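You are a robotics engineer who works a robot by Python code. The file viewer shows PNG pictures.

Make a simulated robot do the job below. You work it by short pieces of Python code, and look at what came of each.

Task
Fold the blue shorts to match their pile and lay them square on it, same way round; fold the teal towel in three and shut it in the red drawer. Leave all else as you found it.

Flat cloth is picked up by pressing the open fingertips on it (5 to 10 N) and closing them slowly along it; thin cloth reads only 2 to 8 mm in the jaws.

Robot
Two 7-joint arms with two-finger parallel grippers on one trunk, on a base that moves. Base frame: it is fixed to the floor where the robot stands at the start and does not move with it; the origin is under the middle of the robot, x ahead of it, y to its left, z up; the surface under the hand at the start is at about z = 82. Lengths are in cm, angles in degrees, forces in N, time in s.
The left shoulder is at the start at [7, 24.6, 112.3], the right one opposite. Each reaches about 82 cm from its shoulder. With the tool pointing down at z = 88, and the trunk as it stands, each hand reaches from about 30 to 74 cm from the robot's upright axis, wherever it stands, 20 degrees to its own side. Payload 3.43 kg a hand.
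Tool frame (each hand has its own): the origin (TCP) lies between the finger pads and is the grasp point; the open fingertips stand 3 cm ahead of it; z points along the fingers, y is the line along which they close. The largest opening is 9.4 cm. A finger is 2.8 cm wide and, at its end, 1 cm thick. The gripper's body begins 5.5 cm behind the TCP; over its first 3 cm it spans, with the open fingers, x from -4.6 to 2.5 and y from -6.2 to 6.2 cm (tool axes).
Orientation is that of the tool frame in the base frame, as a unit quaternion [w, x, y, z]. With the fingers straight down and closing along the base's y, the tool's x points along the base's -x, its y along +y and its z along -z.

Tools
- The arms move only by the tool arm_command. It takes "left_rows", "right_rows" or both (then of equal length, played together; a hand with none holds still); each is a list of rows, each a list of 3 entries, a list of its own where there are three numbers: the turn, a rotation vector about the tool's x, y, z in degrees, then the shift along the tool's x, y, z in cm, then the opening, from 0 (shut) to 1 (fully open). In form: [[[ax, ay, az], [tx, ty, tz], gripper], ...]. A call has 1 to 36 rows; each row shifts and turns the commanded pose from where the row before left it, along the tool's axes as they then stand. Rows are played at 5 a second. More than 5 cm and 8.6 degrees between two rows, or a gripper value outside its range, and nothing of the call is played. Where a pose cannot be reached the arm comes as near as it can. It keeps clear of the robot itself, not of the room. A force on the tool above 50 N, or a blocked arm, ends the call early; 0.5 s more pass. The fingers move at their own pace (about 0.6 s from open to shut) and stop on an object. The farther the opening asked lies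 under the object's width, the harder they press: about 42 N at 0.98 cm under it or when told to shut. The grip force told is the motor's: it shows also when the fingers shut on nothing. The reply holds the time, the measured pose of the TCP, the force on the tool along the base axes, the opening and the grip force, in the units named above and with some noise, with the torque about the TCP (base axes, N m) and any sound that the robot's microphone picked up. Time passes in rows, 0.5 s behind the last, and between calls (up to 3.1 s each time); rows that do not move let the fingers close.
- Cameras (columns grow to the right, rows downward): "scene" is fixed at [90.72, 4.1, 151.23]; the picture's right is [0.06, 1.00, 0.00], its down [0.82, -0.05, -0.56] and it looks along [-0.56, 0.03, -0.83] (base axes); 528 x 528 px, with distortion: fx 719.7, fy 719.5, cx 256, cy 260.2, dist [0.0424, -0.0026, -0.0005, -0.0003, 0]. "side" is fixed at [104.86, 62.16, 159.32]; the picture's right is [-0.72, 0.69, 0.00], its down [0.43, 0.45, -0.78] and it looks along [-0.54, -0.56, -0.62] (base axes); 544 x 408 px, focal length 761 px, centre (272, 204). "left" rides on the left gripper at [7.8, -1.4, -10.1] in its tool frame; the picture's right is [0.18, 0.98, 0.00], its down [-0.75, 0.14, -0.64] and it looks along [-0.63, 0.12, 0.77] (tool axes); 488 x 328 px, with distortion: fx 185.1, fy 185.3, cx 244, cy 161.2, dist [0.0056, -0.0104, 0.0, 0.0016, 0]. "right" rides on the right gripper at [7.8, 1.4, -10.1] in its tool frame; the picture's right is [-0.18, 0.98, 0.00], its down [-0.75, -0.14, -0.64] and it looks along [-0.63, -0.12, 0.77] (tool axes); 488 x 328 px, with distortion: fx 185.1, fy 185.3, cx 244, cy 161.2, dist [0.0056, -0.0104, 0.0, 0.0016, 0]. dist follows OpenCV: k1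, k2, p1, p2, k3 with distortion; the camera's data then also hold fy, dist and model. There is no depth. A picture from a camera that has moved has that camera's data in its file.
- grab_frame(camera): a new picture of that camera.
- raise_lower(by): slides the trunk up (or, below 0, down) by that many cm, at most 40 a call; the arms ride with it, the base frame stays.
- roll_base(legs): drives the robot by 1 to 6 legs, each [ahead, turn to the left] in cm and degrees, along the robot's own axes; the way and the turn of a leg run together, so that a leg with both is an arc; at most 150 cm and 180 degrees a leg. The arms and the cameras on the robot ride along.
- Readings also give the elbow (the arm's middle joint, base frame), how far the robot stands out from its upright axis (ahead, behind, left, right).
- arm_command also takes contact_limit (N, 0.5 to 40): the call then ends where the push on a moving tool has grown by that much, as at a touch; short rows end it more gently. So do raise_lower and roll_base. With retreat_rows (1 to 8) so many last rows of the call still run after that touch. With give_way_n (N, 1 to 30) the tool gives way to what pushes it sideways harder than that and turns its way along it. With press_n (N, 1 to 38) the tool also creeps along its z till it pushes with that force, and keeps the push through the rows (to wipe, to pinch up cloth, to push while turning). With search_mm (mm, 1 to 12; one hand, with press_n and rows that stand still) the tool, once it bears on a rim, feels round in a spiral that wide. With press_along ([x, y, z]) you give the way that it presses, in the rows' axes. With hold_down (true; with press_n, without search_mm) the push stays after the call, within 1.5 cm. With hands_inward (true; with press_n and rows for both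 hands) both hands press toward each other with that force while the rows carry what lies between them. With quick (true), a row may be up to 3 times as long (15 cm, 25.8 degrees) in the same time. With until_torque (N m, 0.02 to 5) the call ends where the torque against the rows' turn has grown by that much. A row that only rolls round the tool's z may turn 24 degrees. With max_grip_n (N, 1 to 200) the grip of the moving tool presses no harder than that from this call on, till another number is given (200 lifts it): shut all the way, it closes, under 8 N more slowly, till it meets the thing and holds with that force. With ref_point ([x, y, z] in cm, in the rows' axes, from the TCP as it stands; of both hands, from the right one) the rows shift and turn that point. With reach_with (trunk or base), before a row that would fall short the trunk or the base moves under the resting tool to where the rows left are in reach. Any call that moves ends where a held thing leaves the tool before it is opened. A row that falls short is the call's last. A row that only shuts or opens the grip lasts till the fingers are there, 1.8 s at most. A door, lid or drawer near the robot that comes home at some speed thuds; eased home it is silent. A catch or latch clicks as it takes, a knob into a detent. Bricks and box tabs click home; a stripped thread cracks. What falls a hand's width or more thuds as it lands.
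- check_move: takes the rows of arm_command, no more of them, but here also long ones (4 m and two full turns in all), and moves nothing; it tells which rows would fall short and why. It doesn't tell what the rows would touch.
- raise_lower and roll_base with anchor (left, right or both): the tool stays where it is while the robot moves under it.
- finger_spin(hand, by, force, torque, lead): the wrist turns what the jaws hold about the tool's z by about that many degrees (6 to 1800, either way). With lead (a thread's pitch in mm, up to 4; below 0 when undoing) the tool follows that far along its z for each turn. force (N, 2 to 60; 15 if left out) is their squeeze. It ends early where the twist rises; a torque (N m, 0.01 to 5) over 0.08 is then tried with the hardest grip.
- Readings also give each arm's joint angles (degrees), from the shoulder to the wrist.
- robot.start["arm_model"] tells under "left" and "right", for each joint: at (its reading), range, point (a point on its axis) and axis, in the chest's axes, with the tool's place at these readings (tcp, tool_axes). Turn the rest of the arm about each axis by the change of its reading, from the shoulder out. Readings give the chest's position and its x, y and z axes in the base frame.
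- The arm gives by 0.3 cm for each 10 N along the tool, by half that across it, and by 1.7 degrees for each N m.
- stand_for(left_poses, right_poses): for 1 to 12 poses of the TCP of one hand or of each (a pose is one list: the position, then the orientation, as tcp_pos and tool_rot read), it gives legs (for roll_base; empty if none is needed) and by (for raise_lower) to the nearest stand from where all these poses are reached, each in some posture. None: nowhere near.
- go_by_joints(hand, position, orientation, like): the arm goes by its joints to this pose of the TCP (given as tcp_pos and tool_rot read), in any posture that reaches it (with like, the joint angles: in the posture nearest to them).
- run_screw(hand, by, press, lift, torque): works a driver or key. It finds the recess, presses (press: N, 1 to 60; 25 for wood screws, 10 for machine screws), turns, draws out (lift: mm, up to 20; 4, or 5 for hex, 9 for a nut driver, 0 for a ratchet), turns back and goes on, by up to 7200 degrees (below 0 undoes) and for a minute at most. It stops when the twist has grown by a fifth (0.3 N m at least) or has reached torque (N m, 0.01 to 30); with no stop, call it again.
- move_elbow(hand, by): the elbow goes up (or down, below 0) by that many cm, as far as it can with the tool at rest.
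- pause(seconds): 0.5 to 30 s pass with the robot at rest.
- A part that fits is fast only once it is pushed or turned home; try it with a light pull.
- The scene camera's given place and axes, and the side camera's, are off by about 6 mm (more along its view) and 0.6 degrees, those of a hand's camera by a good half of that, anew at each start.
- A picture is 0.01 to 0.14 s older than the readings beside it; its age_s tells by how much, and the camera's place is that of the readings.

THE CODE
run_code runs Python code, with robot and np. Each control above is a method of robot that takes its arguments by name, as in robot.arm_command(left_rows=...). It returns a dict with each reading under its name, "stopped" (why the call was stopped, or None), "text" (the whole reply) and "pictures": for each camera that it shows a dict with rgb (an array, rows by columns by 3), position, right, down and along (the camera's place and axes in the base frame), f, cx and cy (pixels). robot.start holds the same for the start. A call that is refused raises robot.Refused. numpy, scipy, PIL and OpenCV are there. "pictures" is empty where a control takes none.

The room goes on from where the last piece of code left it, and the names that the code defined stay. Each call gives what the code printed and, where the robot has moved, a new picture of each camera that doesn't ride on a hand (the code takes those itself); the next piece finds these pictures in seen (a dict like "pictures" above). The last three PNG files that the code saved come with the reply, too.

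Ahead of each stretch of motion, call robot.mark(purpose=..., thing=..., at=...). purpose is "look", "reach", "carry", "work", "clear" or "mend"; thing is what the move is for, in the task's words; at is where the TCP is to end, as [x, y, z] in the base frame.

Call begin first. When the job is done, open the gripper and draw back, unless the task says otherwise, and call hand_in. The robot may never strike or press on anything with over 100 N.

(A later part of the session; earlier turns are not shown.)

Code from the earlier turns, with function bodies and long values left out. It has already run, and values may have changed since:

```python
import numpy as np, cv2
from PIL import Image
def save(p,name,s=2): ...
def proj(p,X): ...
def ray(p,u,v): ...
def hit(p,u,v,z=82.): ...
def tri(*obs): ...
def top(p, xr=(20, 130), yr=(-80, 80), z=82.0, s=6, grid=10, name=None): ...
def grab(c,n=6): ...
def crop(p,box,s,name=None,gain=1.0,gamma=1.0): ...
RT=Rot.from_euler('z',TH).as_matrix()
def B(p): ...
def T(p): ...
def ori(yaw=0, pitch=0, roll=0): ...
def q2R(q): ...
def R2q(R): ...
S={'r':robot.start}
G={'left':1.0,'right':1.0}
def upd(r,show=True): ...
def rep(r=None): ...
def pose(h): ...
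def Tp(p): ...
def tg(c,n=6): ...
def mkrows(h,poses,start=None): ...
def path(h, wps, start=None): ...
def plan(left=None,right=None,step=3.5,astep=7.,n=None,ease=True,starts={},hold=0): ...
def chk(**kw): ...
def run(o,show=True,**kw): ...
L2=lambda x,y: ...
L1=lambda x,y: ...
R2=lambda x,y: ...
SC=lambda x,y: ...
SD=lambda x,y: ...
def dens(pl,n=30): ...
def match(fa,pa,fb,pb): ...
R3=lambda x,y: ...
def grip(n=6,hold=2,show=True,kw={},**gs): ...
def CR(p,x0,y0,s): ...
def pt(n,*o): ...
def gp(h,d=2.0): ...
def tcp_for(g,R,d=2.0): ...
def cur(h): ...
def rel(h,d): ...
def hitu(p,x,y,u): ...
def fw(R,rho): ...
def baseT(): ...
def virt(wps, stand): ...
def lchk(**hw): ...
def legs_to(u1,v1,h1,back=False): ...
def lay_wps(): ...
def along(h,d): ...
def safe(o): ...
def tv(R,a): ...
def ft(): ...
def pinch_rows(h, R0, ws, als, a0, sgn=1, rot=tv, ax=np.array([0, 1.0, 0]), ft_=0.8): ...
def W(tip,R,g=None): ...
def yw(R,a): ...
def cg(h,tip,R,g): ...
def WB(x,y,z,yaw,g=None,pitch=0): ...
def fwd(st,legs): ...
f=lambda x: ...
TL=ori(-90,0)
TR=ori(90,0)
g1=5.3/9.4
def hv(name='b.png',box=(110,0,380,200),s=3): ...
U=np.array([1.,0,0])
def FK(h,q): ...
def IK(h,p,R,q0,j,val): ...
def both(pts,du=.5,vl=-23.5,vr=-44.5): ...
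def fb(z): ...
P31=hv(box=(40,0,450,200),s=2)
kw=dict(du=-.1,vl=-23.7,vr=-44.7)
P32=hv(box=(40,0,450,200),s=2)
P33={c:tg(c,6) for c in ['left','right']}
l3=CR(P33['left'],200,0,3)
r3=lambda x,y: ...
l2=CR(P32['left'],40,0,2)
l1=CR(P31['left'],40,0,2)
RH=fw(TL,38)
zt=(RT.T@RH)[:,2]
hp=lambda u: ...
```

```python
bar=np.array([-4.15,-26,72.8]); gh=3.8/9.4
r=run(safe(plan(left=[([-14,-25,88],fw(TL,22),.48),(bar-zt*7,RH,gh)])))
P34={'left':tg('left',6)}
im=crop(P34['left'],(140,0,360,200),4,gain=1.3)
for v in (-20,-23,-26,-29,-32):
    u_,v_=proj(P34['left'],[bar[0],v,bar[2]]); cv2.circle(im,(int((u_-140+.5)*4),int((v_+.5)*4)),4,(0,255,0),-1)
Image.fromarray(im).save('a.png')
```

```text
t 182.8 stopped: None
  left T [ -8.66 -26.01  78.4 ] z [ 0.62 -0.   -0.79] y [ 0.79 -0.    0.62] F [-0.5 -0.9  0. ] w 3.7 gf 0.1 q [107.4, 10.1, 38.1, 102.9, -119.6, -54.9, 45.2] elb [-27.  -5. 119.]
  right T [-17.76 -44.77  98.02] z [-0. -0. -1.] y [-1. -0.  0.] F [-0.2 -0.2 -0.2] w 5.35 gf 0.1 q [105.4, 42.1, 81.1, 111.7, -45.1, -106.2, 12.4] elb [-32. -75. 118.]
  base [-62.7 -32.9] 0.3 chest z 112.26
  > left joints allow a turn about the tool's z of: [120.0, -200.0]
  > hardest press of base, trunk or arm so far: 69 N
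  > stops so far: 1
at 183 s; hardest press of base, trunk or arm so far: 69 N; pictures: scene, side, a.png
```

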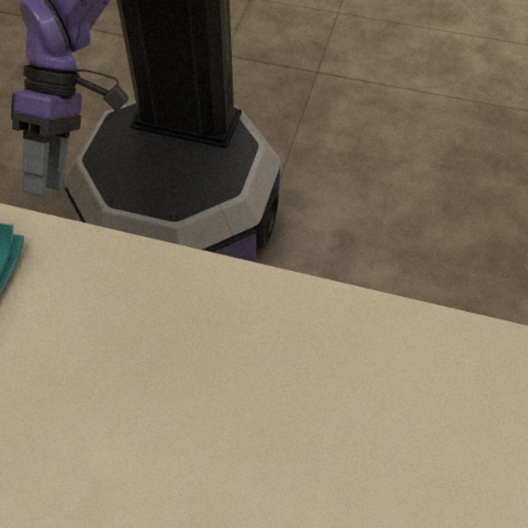

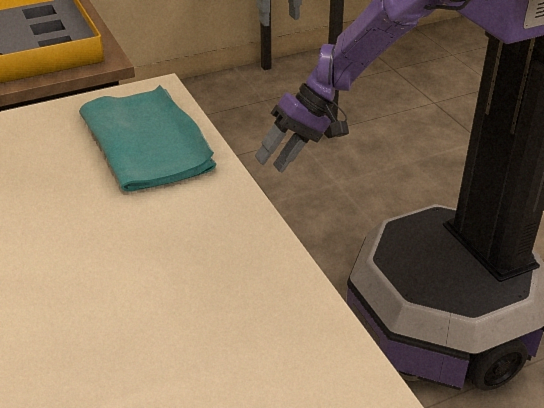

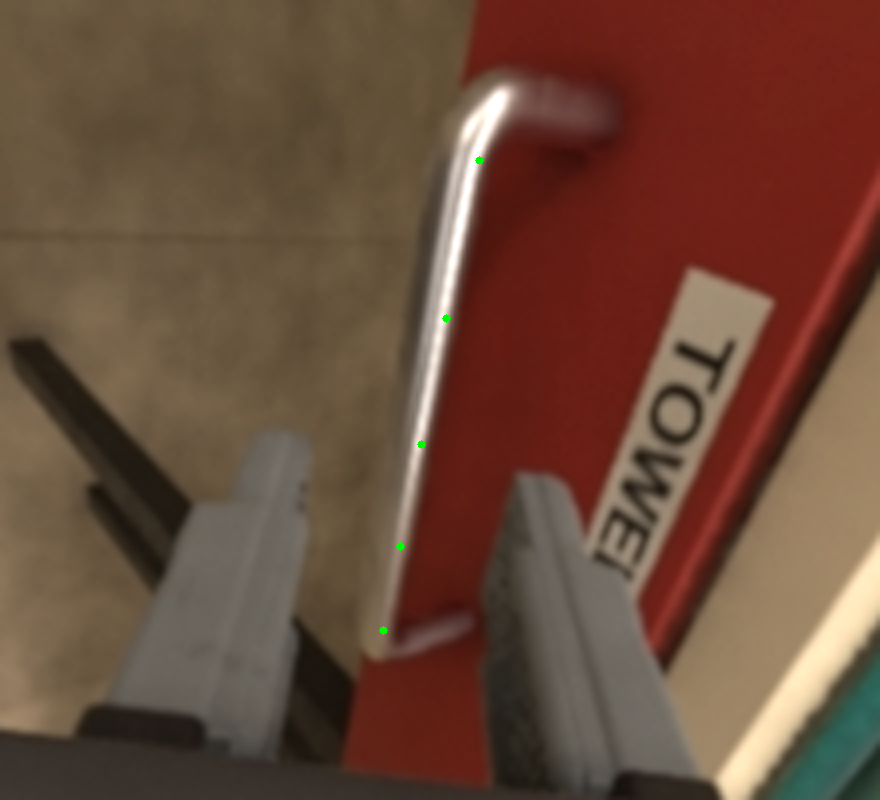

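```python
yt=(RT.T@RH)[:,1]; bar=bar-yt*.25
r=run(safe(plan(left=[(bar-zt*1.6,RH,gh)],step=1,ease=False)),contact_limit=6)
if not r['stopped']:
    grip(left=0,n=2,hold=3,kw=dict(max_grip_n=30))
    robot.mark(purpose='work',thing='red drawer, pulled open',at=B(bar-zt*1.6-[27,0,0]).tolist())
    r=run(safe(plan(left=[rel('left',[-3,0,0])],step=.5,ease=False)),contact_limit=25)
    if not r['stopped']:
        r=run(safe(plan(left=[rel('left',[-14,0,0])],step=1.5)))
P35={c:tg(c,4) for c in ['left','right']}
Image.fromarray(np.hstack([crop(P35['left'],(100,0,488,200),2,gain=1.3),crop(P35['right'],(0,0,388,200),2,gain=1.3)])).save('c.png')
```

```text
t 185.4 stopped: None
  left T [ -5.31 -26.05  73.95] z [ 0.62 -0.   -0.79] y [ 0.79 -0.    0.62] F [-0.4 -0.7 -1. ] w 3.7 gf 0.1 q [99.5, 6.6, 36.4, 90.2, -122.3, -49.1, 41.6] elb [-27.  -7. 115.]
  right T [-17.73 -44.77  98.02] z [-0.01 -0.01 -1.  ] y [-1.   -0.    0.01] F [ 0.   0.  -0.2] w 5.35 gf 0.0 q [105.4, 42.0, 81.1, 111.7, -45.1, -106.2, 12.4] elb [-32. -75. 118.]
  base [-62.7 -32.9] 0.3 chest z 112.26
  > left joints allow a turn about the tool's z of: [110.0, -200.0]
  > hardest press of base, trunk or arm so far: 69 N
  > stops so far: 1
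t 187.3 stopped: None
  left T [ -5.2  -25.99  74.18] z [ 0.62  0.   -0.78] y [0.78 0.01 0.62] F [ 0.8 -0.5  4. ] w 1.18 gf 27.9 q [99.5, 6.7, 36.5, 90.2, -122.3, -49.6, 42.5] elb [-27.  -7. 115.]
  right T [-17.78 -44.77  98.03] z [-0. -0. -1.] y [-1. -0.  0.] F [-0.1 -0.1 -0.3] w 5.35 gf 0.1 q [105.4, 42.1, 81.1, 111.7, -45.1, -106.2, 12.4] elb [-32. -75. 118.]
  base [-62.7 -32.9] 0.3 chest z 112.26
  > left joints allow a turn about the tool's z of: [110.0, -200.0]
  > hardest press of base, trunk or arm so far: 69 N
  > stops so far: 1
t 189.0 stopped: None
  left T [ -8.1  -26.01  74.18] z [ 0.62  0.   -0.78] y [0.78 0.01 0.62] F [ 3.8 -1.6  2.4] w 1.18 gf 28.3 q [100.5, 7.6, 36.5, 96.6, -124.8, -54.3, 48.9] elb [-27.  -6. 115.]
  right T [-17.76 -44.78  98.03] z [-0. -0. -1.] y [-1. -0.  0.] F [-0.  -0.2 -0.3] w 5.35 gf 0.0 q [105.4, 42.0, 81.1, 111.7, -45.1, -106.2, 12.4] elb [-32. -75. 118.]
  base [-62.7 -32.9] 0.3 chest z 112.27
  > left joints allow a turn about the tool's z of: [110.0, -190.0]
  > hardest press of base, trunk or arm so far: 69 N
  > stops so far: 1
t 191.7 stopped: None
  left T [-22.07 -26.1   74.19] z [ 0.62 -0.   -0.78] y [0.78 0.01 0.62] F [ 3.4 -7.2 -1.7] w 1.18 gf 27.7 q [99.7, 9.0, 37.4, 120.7, -127.0, -78.6, 72.4] elb [-27.  -6. 115.]
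  right T [-17.72 -44.84  98.01] z [-0.01 -0.01 -1.  ] y [-1.   -0.    0.01] F [-0.1  0.2 -0.3] w 5.35 gf 0.1 q [105.5, 42.0, 81.1, 111.7, -44.9, -106.3, 12.4] elb [-32. -75. 118.]
  base [-62.7 -32.9] 0.3 chest z 112.18
  > left joints allow a turn about the tool's z of: [100.0, -170.0]
  > hardest press of base, trunk or arm so far: 69 N
  > stops so far: 1
at 192 s; hardest press of base, trunk or arm so far: 69 N; pictures: scene, side, c.png
```

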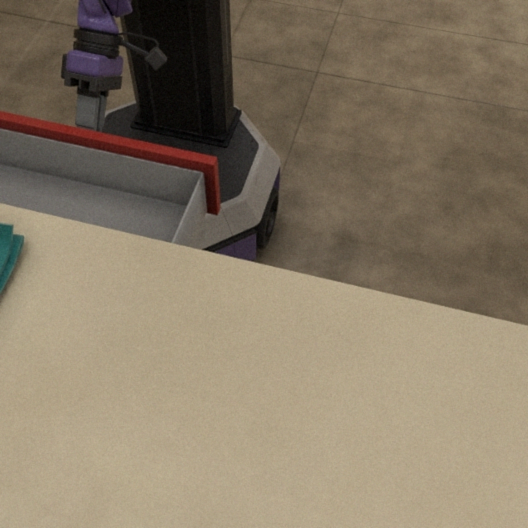

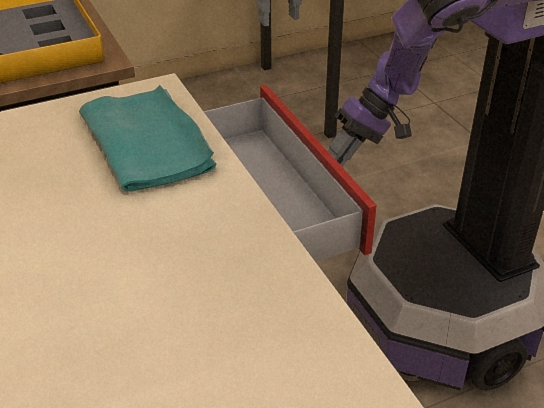

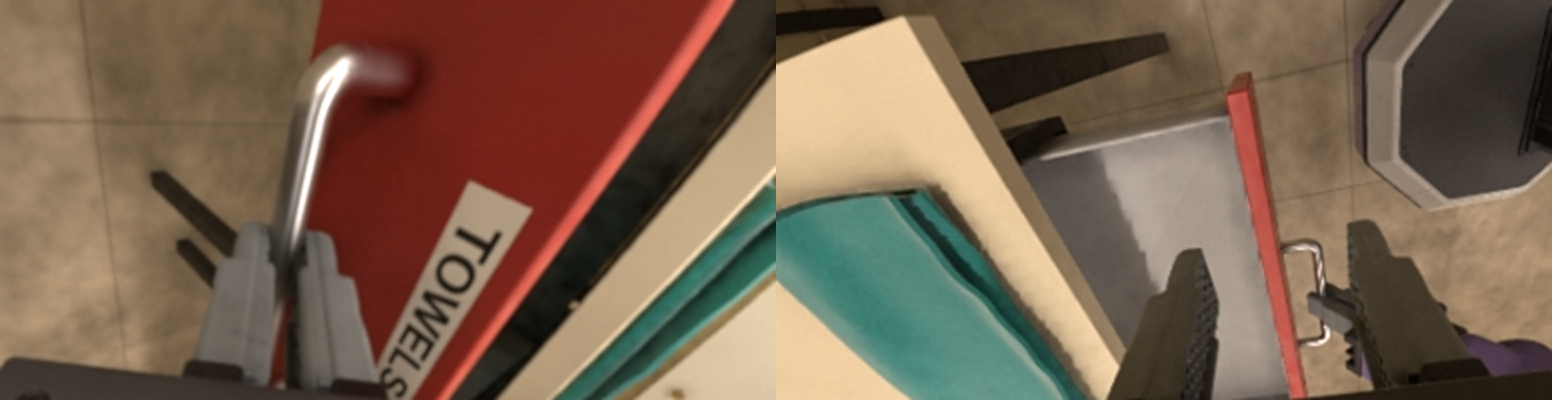

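```python
r=run(safe(plan(left=[rel('left',[-10.3,-.15,0])],step=.5,ease=False)),contact_limit=12)
P36={c:tg(c,4) for c in ['right','side','scene']}
crop(P36['side'],(180,60,440,290),4,'a.png',gain=1.3); crop(P36['scene'],(0,30,300,270),4,'b.png',gain=1.5); crop(P36['right'],(60,0,388,200),4,'c.png',gain=1.3);
```

```text
t 196.3 stopped: None
  left T [-32.22 -26.16  74.19] z [ 0.62 -0.   -0.78] y [0.78 0.01 0.62] F [ 3.7 -8.9 -2. ] w 1.18 gf 27.2 q [93.5, 3.4, 37.6, 131.7, -121.2, -99.8, 91.4] elb [-27.  -8. 112.]
  right T [-17.71 -44.86  97.99] z [-0.01 -0.01 -1.  ] y [-1.   -0.    0.01] F [-0.4  0.2  0. ] w 5.35 gf 0.1 q [105.6, 42.0, 81.1, 111.6, -44.8, -106.3, 12.4] elb [-32. -75. 118.]
  base [-62.7 -32.9] 0.3 chest z 112.11
  > left joints allow a turn about the tool's z of: [100.0, -150.0]
  > hardest press of base, trunk or arm so far: 69 N
  > stops so far: 1
at 196 s; hardest press of base, trunk or arm so far: 69 N; pictures: scene, side, a.png, b.png, c.png
```

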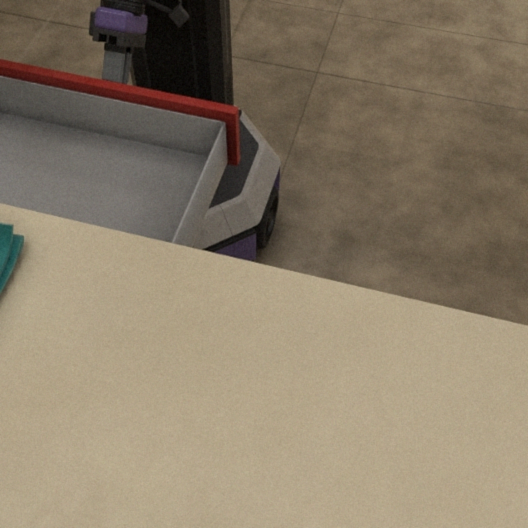

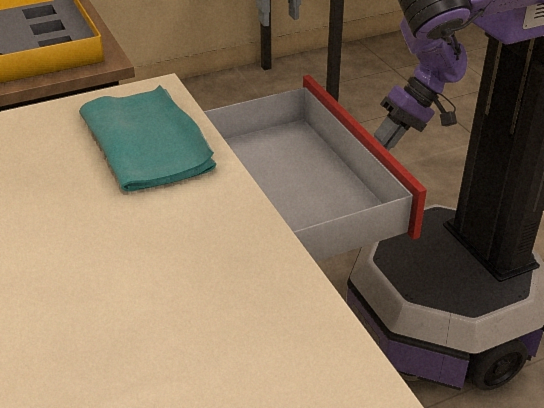

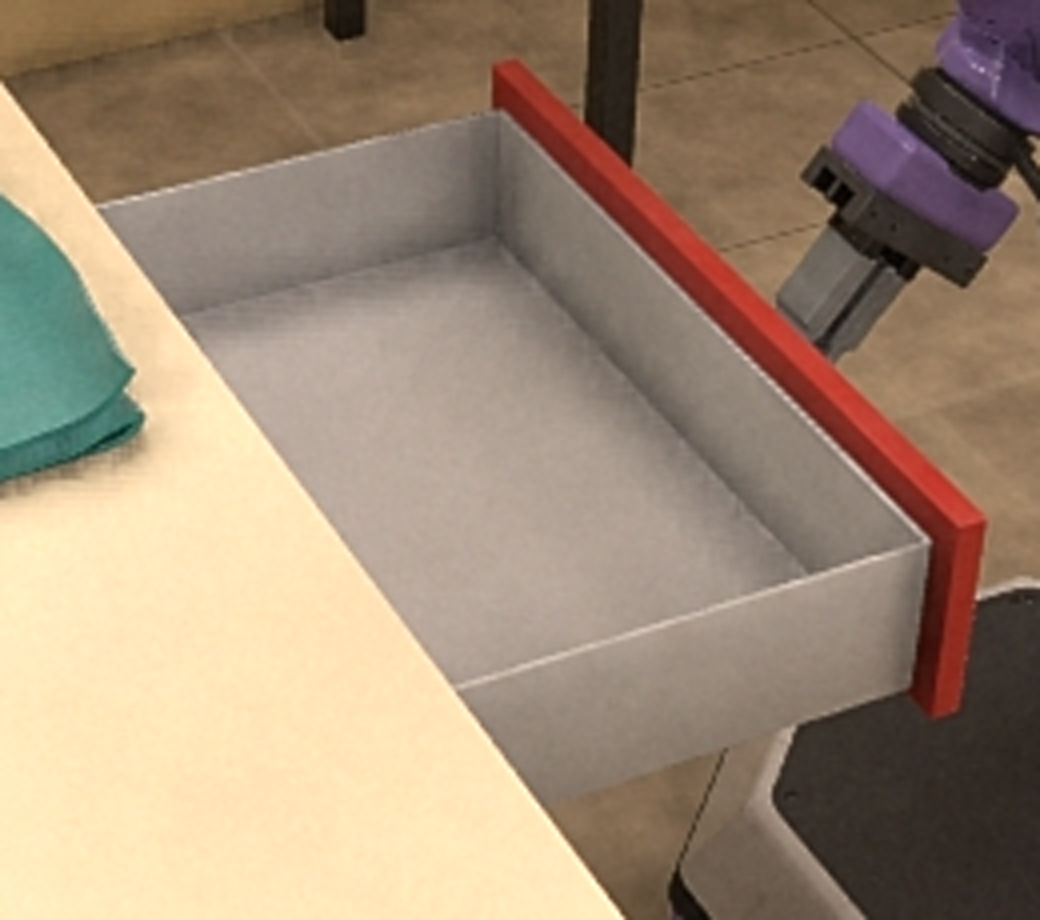

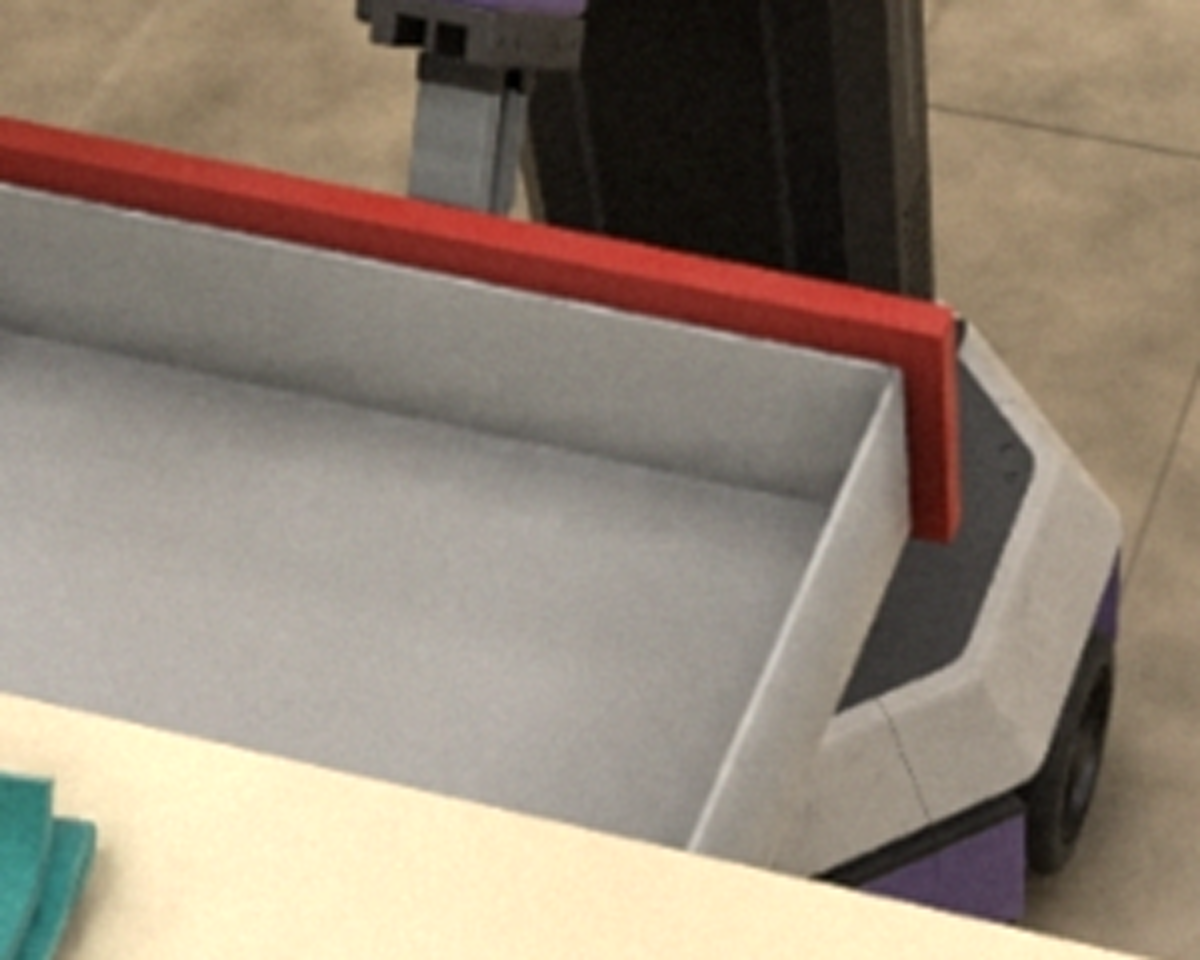

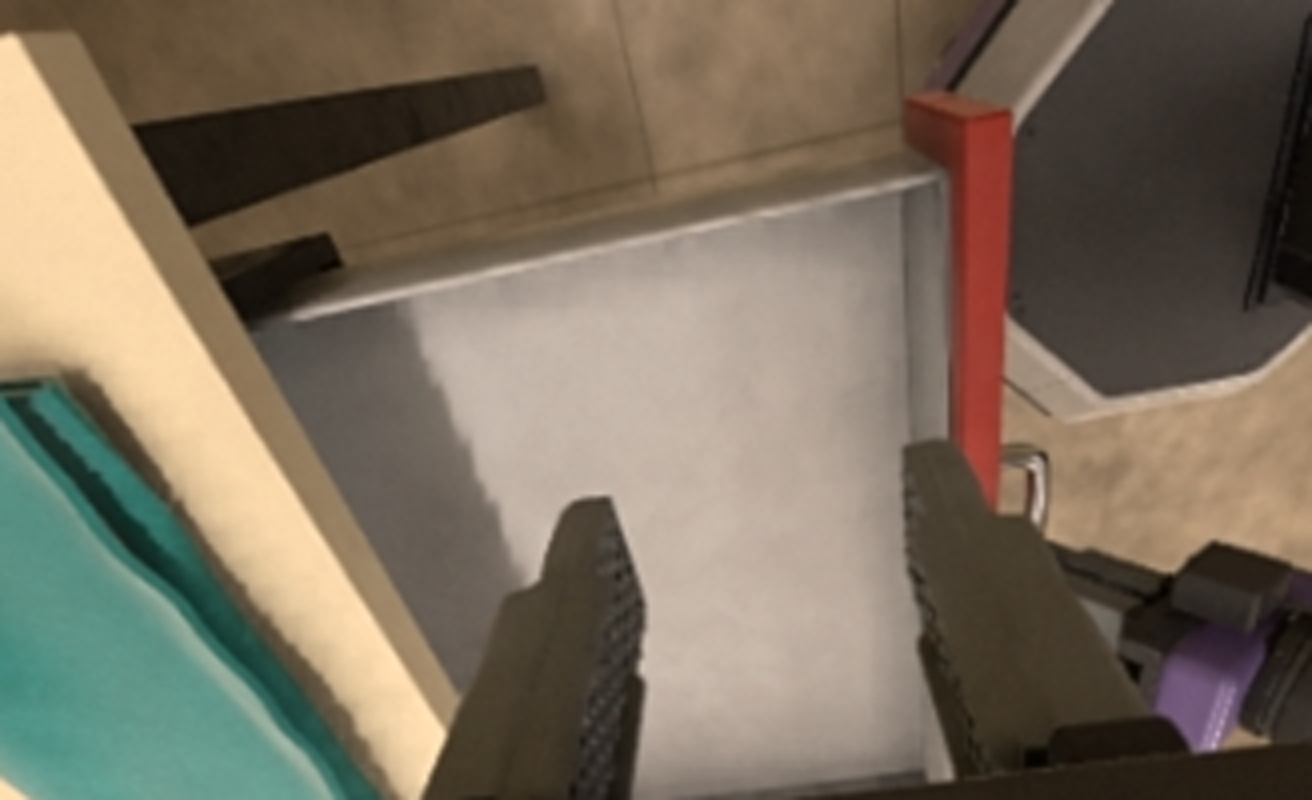

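```python
sd=CR(P36['side'],180,60,4); sc=CR(P36['scene'],0,30,4); rr=CR(P36['right'],60,0,4)
pt('floor corner R',sd(497,238),rr(903,195)); pt('rim corner R',sd(500,112),rr(940,178)); pt('rim corner L',sd(925,542),sc(895,370)); pt('front top R',sd(493,65),rr(966,116))
print('floor/front line',[hitu(*sc(*xy),-25.3).round(1) for xy in [(0,330),(820,500)]])
p,R=cur('left'); bar2=p+(RT.T@R)[:,2]*1.5; print(bar2)
def hb(d,a,g): R=fw(TL,a); return (bar2-(RT.T@R)[:,2]*d,R,g)
robot.mark(purpose='clear',thing='handle of the red drawer',at=B([-30,-25.5,88]).tolist())
G['left']=1.18/9.4
grip(left=.3,n=1,hold=1,show=False,kw=dict(max_grip_n=200))
g2=6.0/9.4
wl=[hb(1.9,30,.3),hb(5,20,.3),([-30,-25.5,87],fw(TL,12),.4),([-12,-24.5,93],fw(TL,9),g2),W([7,-23.8,88],fw(TL,9),g2)]
wr=[rel('right',[.3,0,0]),rel('right',[1,0,0]),([-13,-44.7,97.5],fw(TR,2),.6),([-5,-44.6,95],fw(TR,6),g2),W([7,-44.6,88],fw(TR,9),g2)]
o=safe(plan(left=wl,right=wr,step=3))
robot.mark(purpose='reach',thing='folded teal towel',at=B([6.5,-23.8,85.6]).tolist())
run(o)
P37=hv(box=(40,0,450,200),s=2)
Image.fromarray(np.hstack([top(P37[c],(-4,24),(-54,-14),z=83.2,s=18,grid=2) for c in P37])).save('a.png')
```

```text
floor corner R [-25.5 -45.6  69.9] [0. 0.]
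rim corner R [-25.9 -47.   76.8] [0.26 0.26]
rim corner L [-24.7  -4.3  77.7] [0.64 0.64]
front top R [-26.4 -48.9  78.6] [0.26 0.26]
floor/front line [array([-25.3, -42.6,  68. ]), array([-25.3,  -7.9,  68.3])]
[-31.2844827  -26.16477807  73.01583661]
t 202.6 stopped: None
  left T [  6.48 -23.75  90.71] z [ 0.15  0.   -0.99] y [ 0.99 -0.01  0.15] F [-0.6  0.1 -0.1] w 6.08 gf 0.0 q [95.4, 2.3, 65.7, 35.2, -45.7, -87.7, -34.3] elb [-27. -10. 114.]
  right T [  6.56 -44.52  90.87] z [ 0.15 -0.   -0.99] y [-0.99 -0.   -0.15] F [-1.  -0.2 -0.4] w 5.95 gf 0.0 q [89.5, 10.0, 85.1, 41.6, -62.9, -94.4, -29.4] elb [-26. -60. 112.]
  base [-62.7 -32.9] 0.3 chest z 112.11
  > left joints allow a turn about the tool's z of: [140.0, -220.0]
  > right joints allow a turn about the tool's z of: [210.0, -140.0]
  > hardest press of base, trunk or arm so far: 69 N
  > stops so far: 1
at 203 s; hardest press of base, trunk or arm so far: 69 N; pictures: scene, side, b.png, a.png
```

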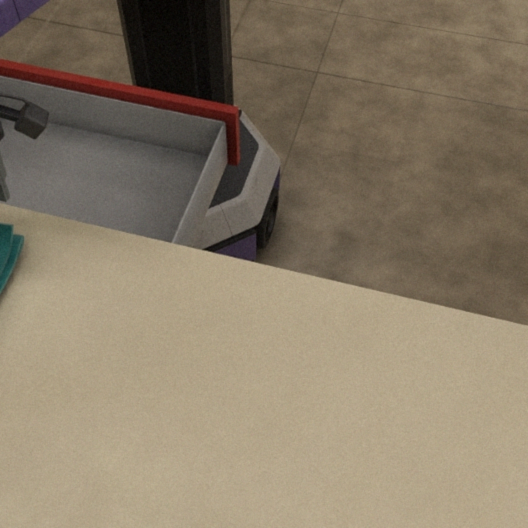

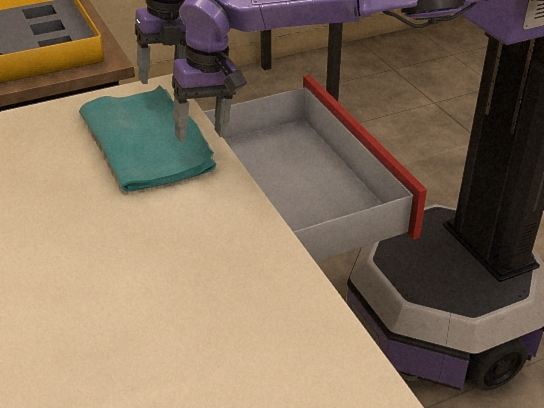

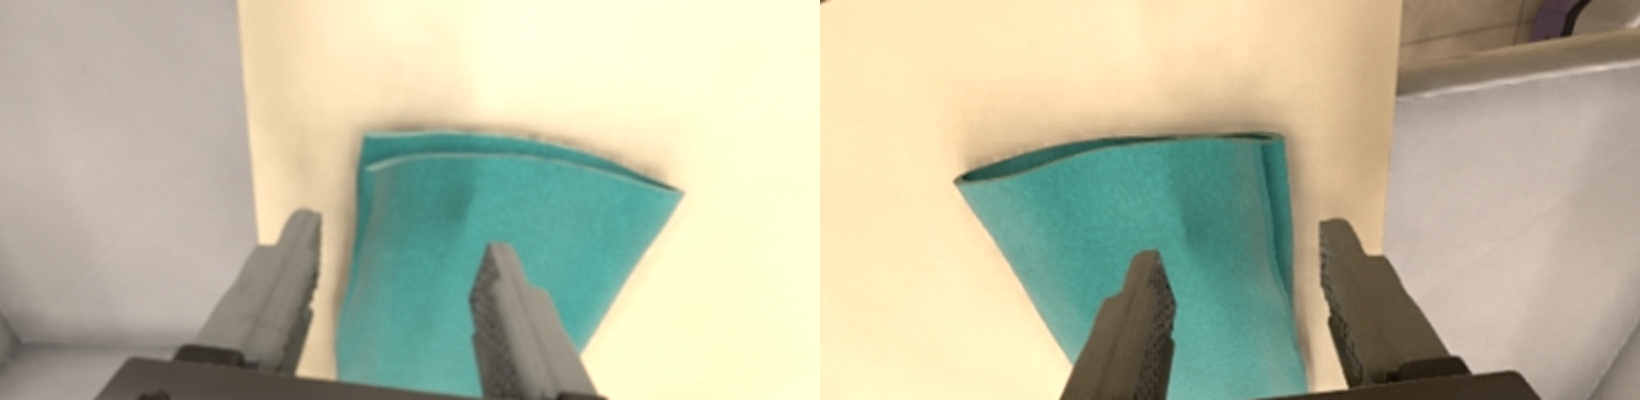

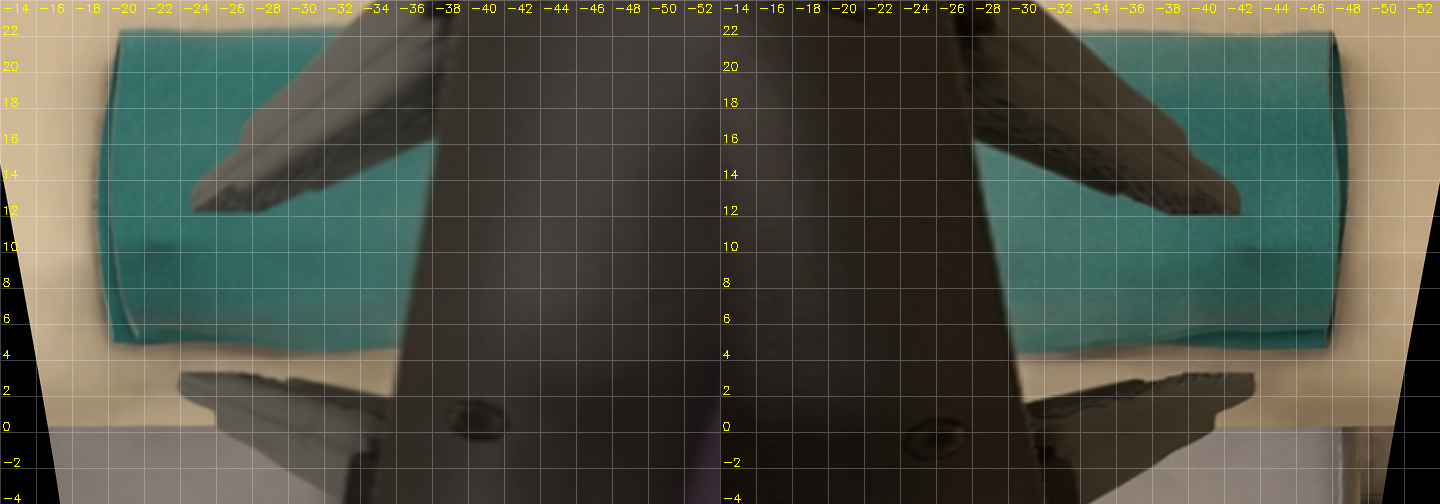

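```python
def nb(z): return dict(left=[W([7.1,-24.2,z],fw(TL,9),g2)],right=[W([7.0,-44.3,z],fw(TR,9),g2)])
run(safe(plan(**nb(85.3),step=1.5,ease=False)),show=False)
f0={h:np.array(S['r'][h+'_ft_force']) for h in G}; t0={h:np.array(S['r'][h+'_torque']) for h in G}
r=run(plan(**nb(82.2),step=.4,ease=False),contact_limit=5); ft()
if 'force on the tool changed' in (r['stopped'] or '') and r['left_joint angles'][1]>-8:
    robot.mark(purpose='work',thing='folded teal towel, pinched up',at=B([8.5,-24.2,85.6]).tolist())
    z=[[0,0,0],[0,0,0],g2]
    r=upd(robot.arm_command(left_rows=[z]*3,right_rows=[z]*3,press_n=7)); ft()
P38=hv()
```

```text
t 205.9 stopped: stopped in row 8 (left hand): the force on the tool changed by as much as was asked; the commanded pose now lies on the row's line, as far along as the tool got
  left T [  6.61 -24.22  85.68] z [ 0.16 -0.   -0.99] y [0.99 0.   0.16] F [ 0.5 -0.   1.2] w 6.09 gf 0.8 q [89.7, -0.1, 65.2, 30.8, -49.6, -82.0, -36.9] elb [-27. -11. 111.]
  right T [  6.51 -44.31  85.6 ] z [ 0.16  0.   -0.99] y [-0.99 -0.   -0.16] F [-0.3 -0.3  2.3] w 5.96 gf 0.1 q [84.5, 8.1, 84.6, 38.4, -67.4, -88.2, -32.5] elb [-26. -59. 109.]
  base [-62.7 -32.9] 0.3 chest z 112.09
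  > left joints allow a turn about the tool's z of: [140.0, -220.0]
  > right joints allow a turn about the tool's z of: [210.0, -140.0]
  > hardest press of base, trunk or arm so far: 69 N
  > stops so far: 1
  > stopped in row 8 (left hand): the force on the tool changed by as much as was asked; the commanded pose now lies on the row's line, as far along as the tool got
left dF [ 1.2 -0.1  1.1] dM [0.053 0.061 0.   ] tip [  7.09 -24.22  82.72]
right dF [0.2 0.1 2.4] dM [-0.047 -0.08   0.01 ] tip [  6.98 -44.31  82.64]
t 206.7 stopped: None
  left T [  6.6  -24.21  85.61] z [ 0.16 -0.   -0.99] y [0.99 0.   0.16] F [ 1.6 -0.8  5.8] w 6.08 gf 0.1 q [89.6, -0.2, 65.1, 30.7, -49.7, -81.7, -36.9] elb [-27. -11. 111.]
  right T [  6.51 -44.31  85.58] z [ 0.16  0.   -0.99] y [-0.99 -0.   -0.16] F [ 1.  -0.3  6.2] w 5.94 gf 0.0 q [84.4, 8.0, 84.5, 38.1, -67.4, -88.1, -32.7] elb [-26. -59. 109.]
  base [-62.7 -32.9] 0.3 chest z 112.12
  > left joints allow a turn about the tool's z of: [130.0, -220.0]
  > right joints allow a turn about the tool's z of: [210.0, -140.0]
  > hardest press of base, trunk or arm so far: 69 N
  > stops so far: 1
left dF [ 2.2 -0.9  5.7] dM [ 0.129  0.087 -0.01 ] tip [  7.09 -24.21  82.65]
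right dF [1.5 0.1 6.3] dM [-0.054  0.003  0.02 ] tip [  6.98 -44.3   82.62]
at 207 s; hardest press of base, trunk or arm so far: 69 N; pictures: scene, side, b.png
```

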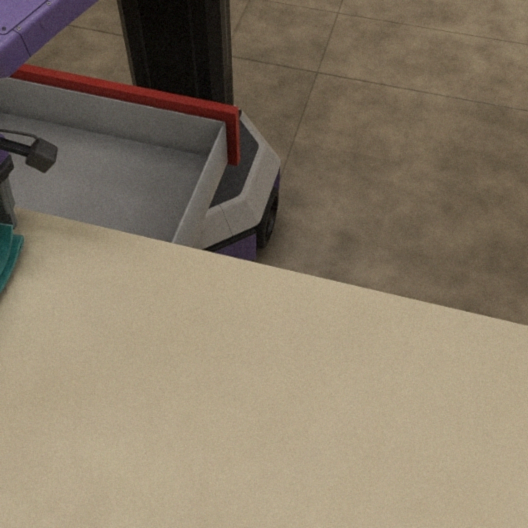

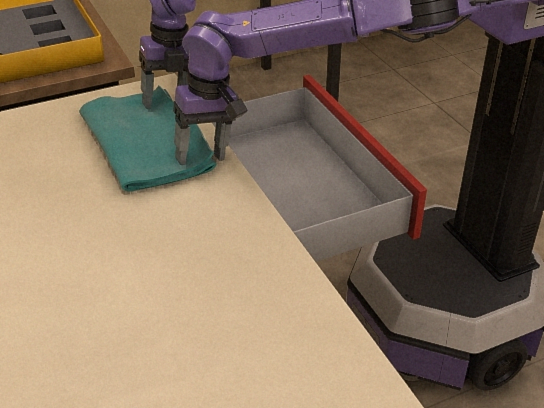

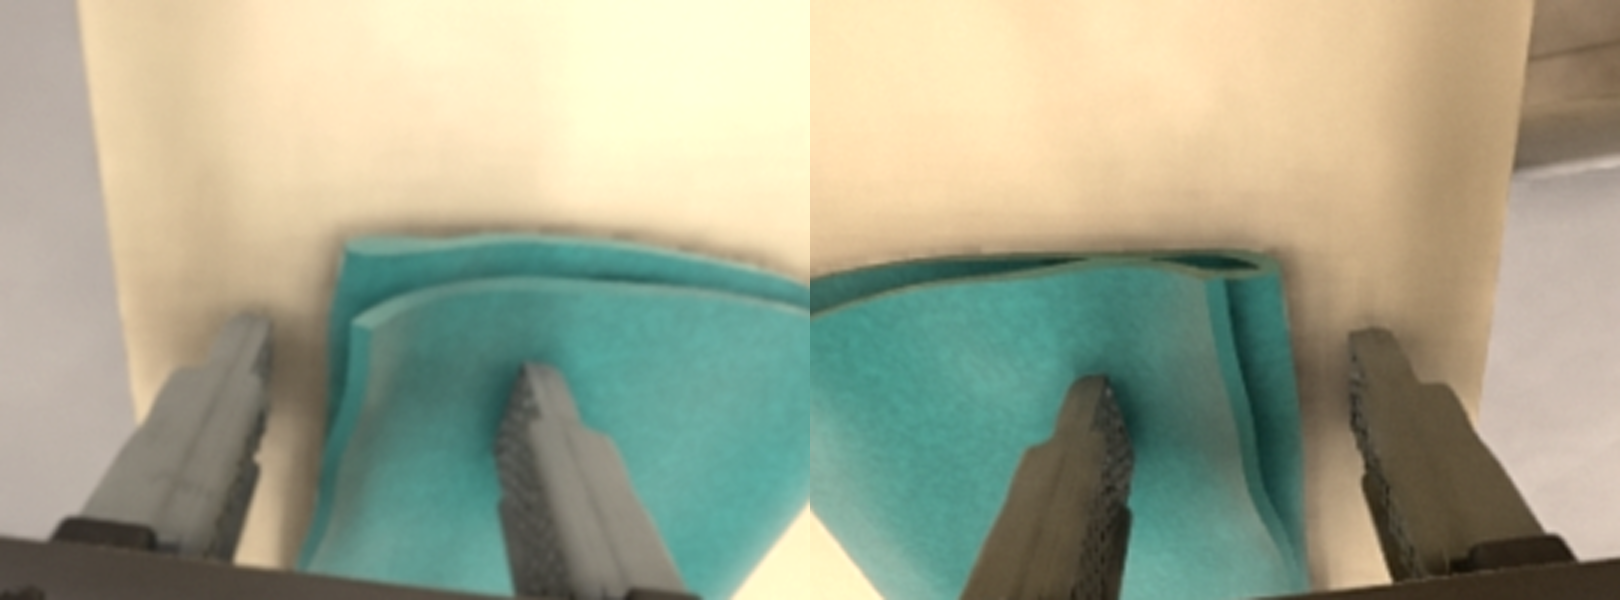

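```python
ws3=[(6,6),(5.4,5.4),(4.7,4.7),(4,4),(3.3,3.3),(2.7,2.6),(2.1,1.8),(1.8,.8),(1.7,0),(1.7,0),(1.7,0)]
al3=[8.7,9.4,10.5,12,14,16,18,19,19,19,19]
o={'left_rows':pinch_rows('left',TL,ws3,al3,9,1,fw,U),'right_rows':pinch_rows('right',TR,ws3,al3,9,1,fw,U)}
r=run(safe(o),press_n=7); ft()
P39=hv('a.png')
if not r['stopped'] and min(r['left_grip_width'],r['right_grip_width'])>.6:
    robot.mark(purpose='carry',thing='folded teal towel',at=B([-15,-16,73]).tolist())
    r=run(safe(plan(**both([(9,88,19),(7.5,97,18)],du=0,vl=-24.2,vr=-44.3),step=2,hold=1))); ft()
    P40=hv(box=(40,0,450,200),s=2); P40['side']=tg('side',4); crop(P40['side'],(60,0,300,220),4,'c.png',gain=1.3)
```

```text
t 209.3 stopped: None
  left T [  8.12 -24.39  85.63] z [ 0.33 -0.   -0.94] y [ 0.94 -0.    0.33] F [-2.6 -4.1  6.9] w 0.92 gf 42.1 q [92.8, 3.6, 59.8, 41.5, -58.6, -67.2, -33.6] elb [-27.  -9. 112.]
  right T [  8.   -44.19  85.83] z [ 0.34 -0.   -0.94] y [-0.94 -0.   -0.34] F [-1.3  2.1  7.2] w 0.83 gf 25.4 q [86.0, 12.8, 80.0, 48.5, -77.2, -75.3, -29.1] elb [-27. -61. 110.]
  base [-62.7 -32.9] 0.3 chest z 112.1
  > left joints allow a turn about the tool's z of: [140.0, -220.0]
  > right joints allow a turn about the tool's z of: [200.0, -140.0]
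  > hardest press of base, trunk or arm so far: 69 N
  > stops so far: 1
left dF [-1.9 -4.2  6.8] dM [ 0.038  0.013 -0.03 ] tip [  9.1  -24.39  82.8 ]
right dF [-0.8  2.5  7.3] dM [ 0.084 -0.214  0.02 ] tip [  9.01 -44.19  83.  ]
t 211.9 stopped: None
  left T [  6.75 -24.14  99.35] z [ 0.3  -0.01 -0.95] y [0.95 0.   0.3 ] F [-0.2 -4.2 -1.2] w 0.87 gf 42.1 q [107.7, 9.0, 63.8, 51.2, -48.9, -82.4, -27.5] elb [-28.  -6. 120.]
  right T [  6.85 -44.28  99.29] z [ 0.3  -0.   -0.95] y [-0.95  0.   -0.3 ] F [-0.8  3.1 -1.3] w 0.81 gf 24.7 q [98.7, 16.1, 83.5, 54.6, -64.3, -93.0, -22.4] elb [-27. -63. 116.]
  base [-62.7 -32.9] 0.3 chest z 112.1
  > left joints allow a turn about the tool's z of: [150.0, -220.0]
  > right joints allow a turn about the tool's z of: [230.0, -150.0]
  > hardest press of base, trunk or arm so far: 69 N
  > stops so far: 1
left dF [ 0.4 -4.3 -1.3] dM [-0.013  0.069 -0.09 ] tip [  7.67 -24.15  96.49]
right dF [-0.3  3.5 -1.2] dM [ 0.067 -0.04   0.02 ] tip [  7.76 -44.29  96.43]
at 213 s; hardest press of base, trunk or arm so far: 69 N; pictures: scene, side, a.png, b.png, c.png
```

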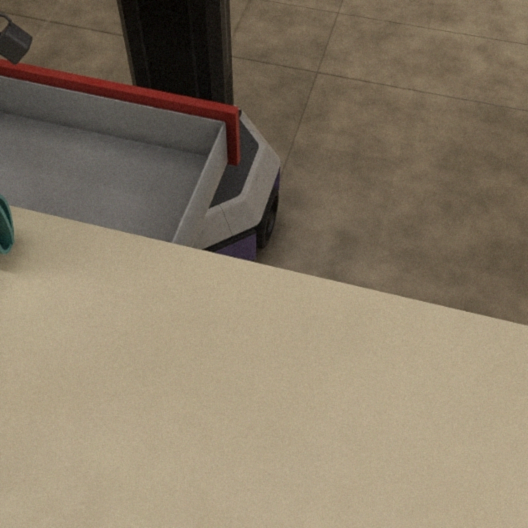

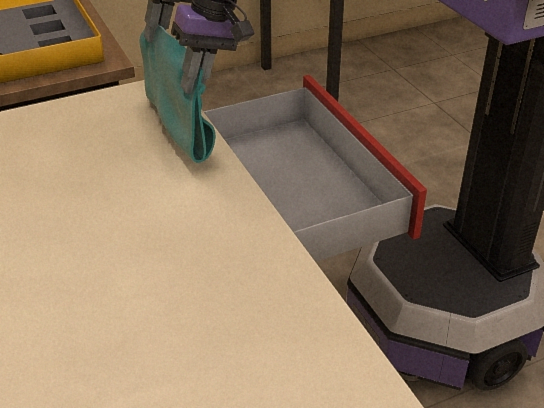

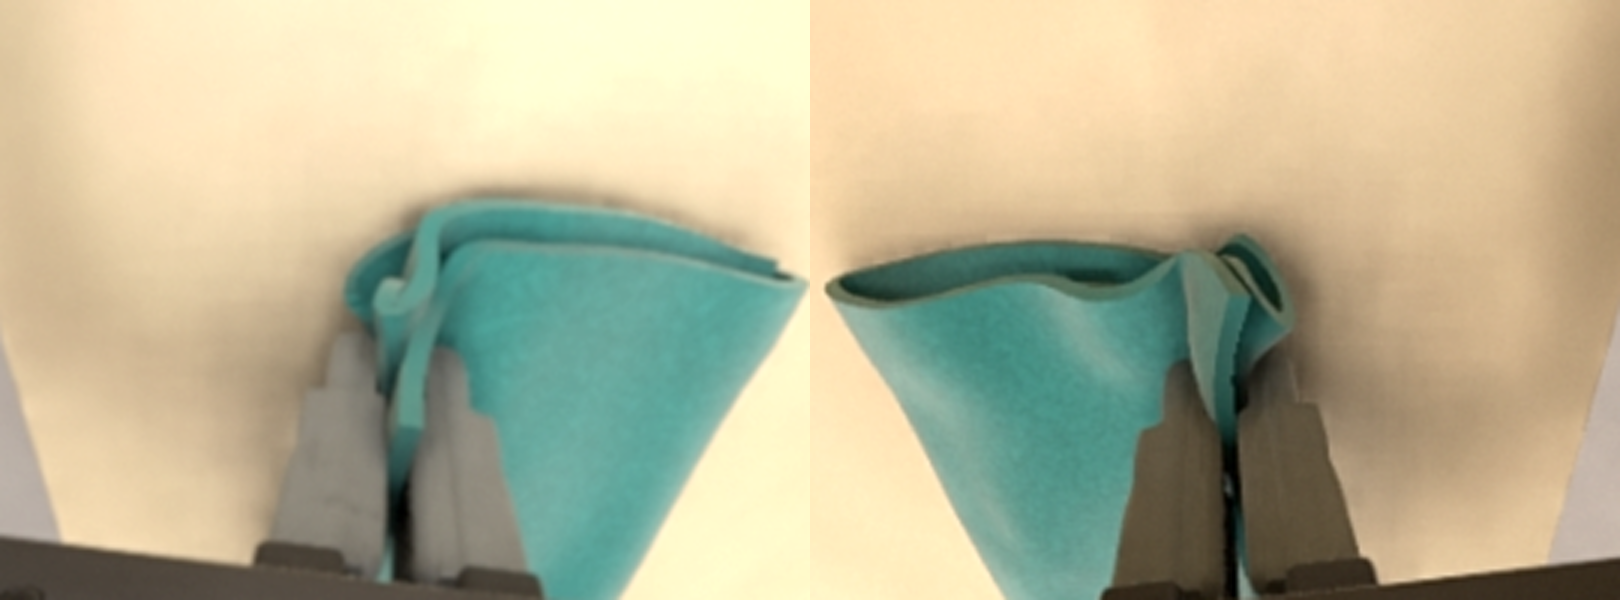

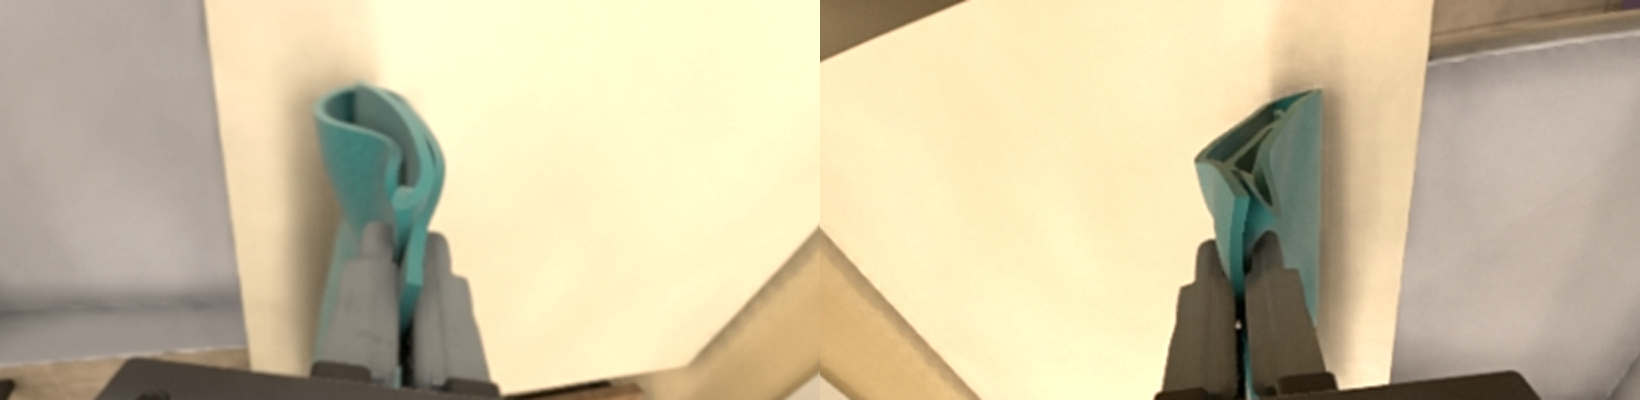

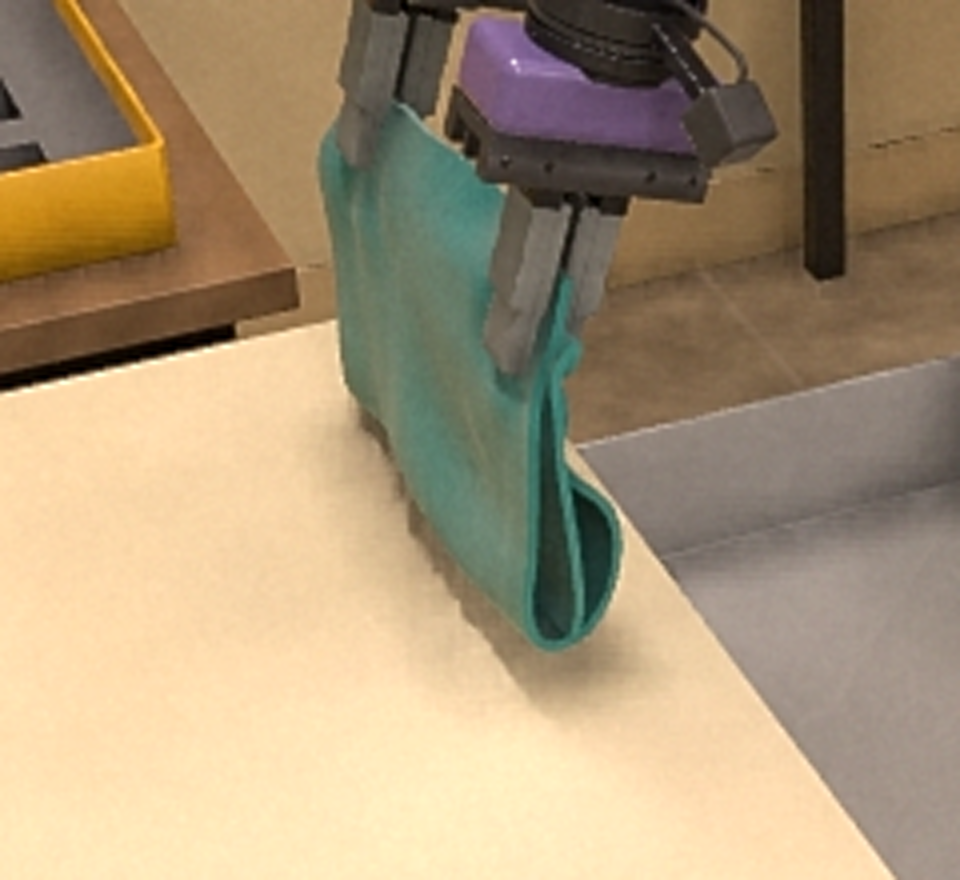

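```python
def two(pts):
    return dict(left=[W([u,v+9.85,z],fw(TL,a),*g) for u,v,z,a,*g in pts],right=[W([u,v-9.85,z],fw(TR,a),*g) for u,v,z,a,*g in pts])
o=safe(plan(**two([(0,-30,97.5,18),(-4.8,-26.2,94,19),(-4.6,-26,87,20),(-3.5,-26,82.5,20)]),step=2.2,hold=1))
r=run(o); ft()
P41=hv(box=(40,0,450,200),s=2); P41['side']=tg('side',3); crop(P41['side'],(140,0,440,280),3,'c.png',gain=1.3);
```

```text
t 216.0 stopped: None
  left T [ -4.48 -16.02  85.31] z [ 0.34  0.01 -0.94] y [0.94 0.   0.34] F [-0.2 -2.1 -0.4] w 0.87 gf 42.0 q [109.5, 33.4, 50.5, 96.3, -79.8, -59.7, -9.1] elb [-31.   6. 119.]
  right T [ -4.54 -35.91  85.31] z [ 0.33  0.   -0.94] y [-0.94  0.   -0.33] F [-1.2  0.5 -0.7] w 0.81 gf 25.0 q [91.9, 18.7, 73.4, 84.7, -83.5, -79.1, 4.5] elb [-27. -64. 112.]
  base [-62.7 -32.9] 0.3 chest z 112.08
  > left joints allow a turn about the tool's z of: [160.0, -270.0]
  > right joints allow a turn about the tool's z of: [170.0, -170.0]
  > hardest press of base, trunk or arm so far: 69 N
  > stops so far: 1
left dF [ 0.4 -2.2 -0.5] dM [ 0.055  0.178 -0.02 ] tip [ -3.46 -15.99  82.49]
right dF [-0.7  0.9 -0.6] dM [ 0.07 -0.05  0.04] tip [ -3.54 -35.9   82.48]
at 217 s; hardest press of base, trunk or arm so far: 69 N; pictures: scene, side, b.png, c.png
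```

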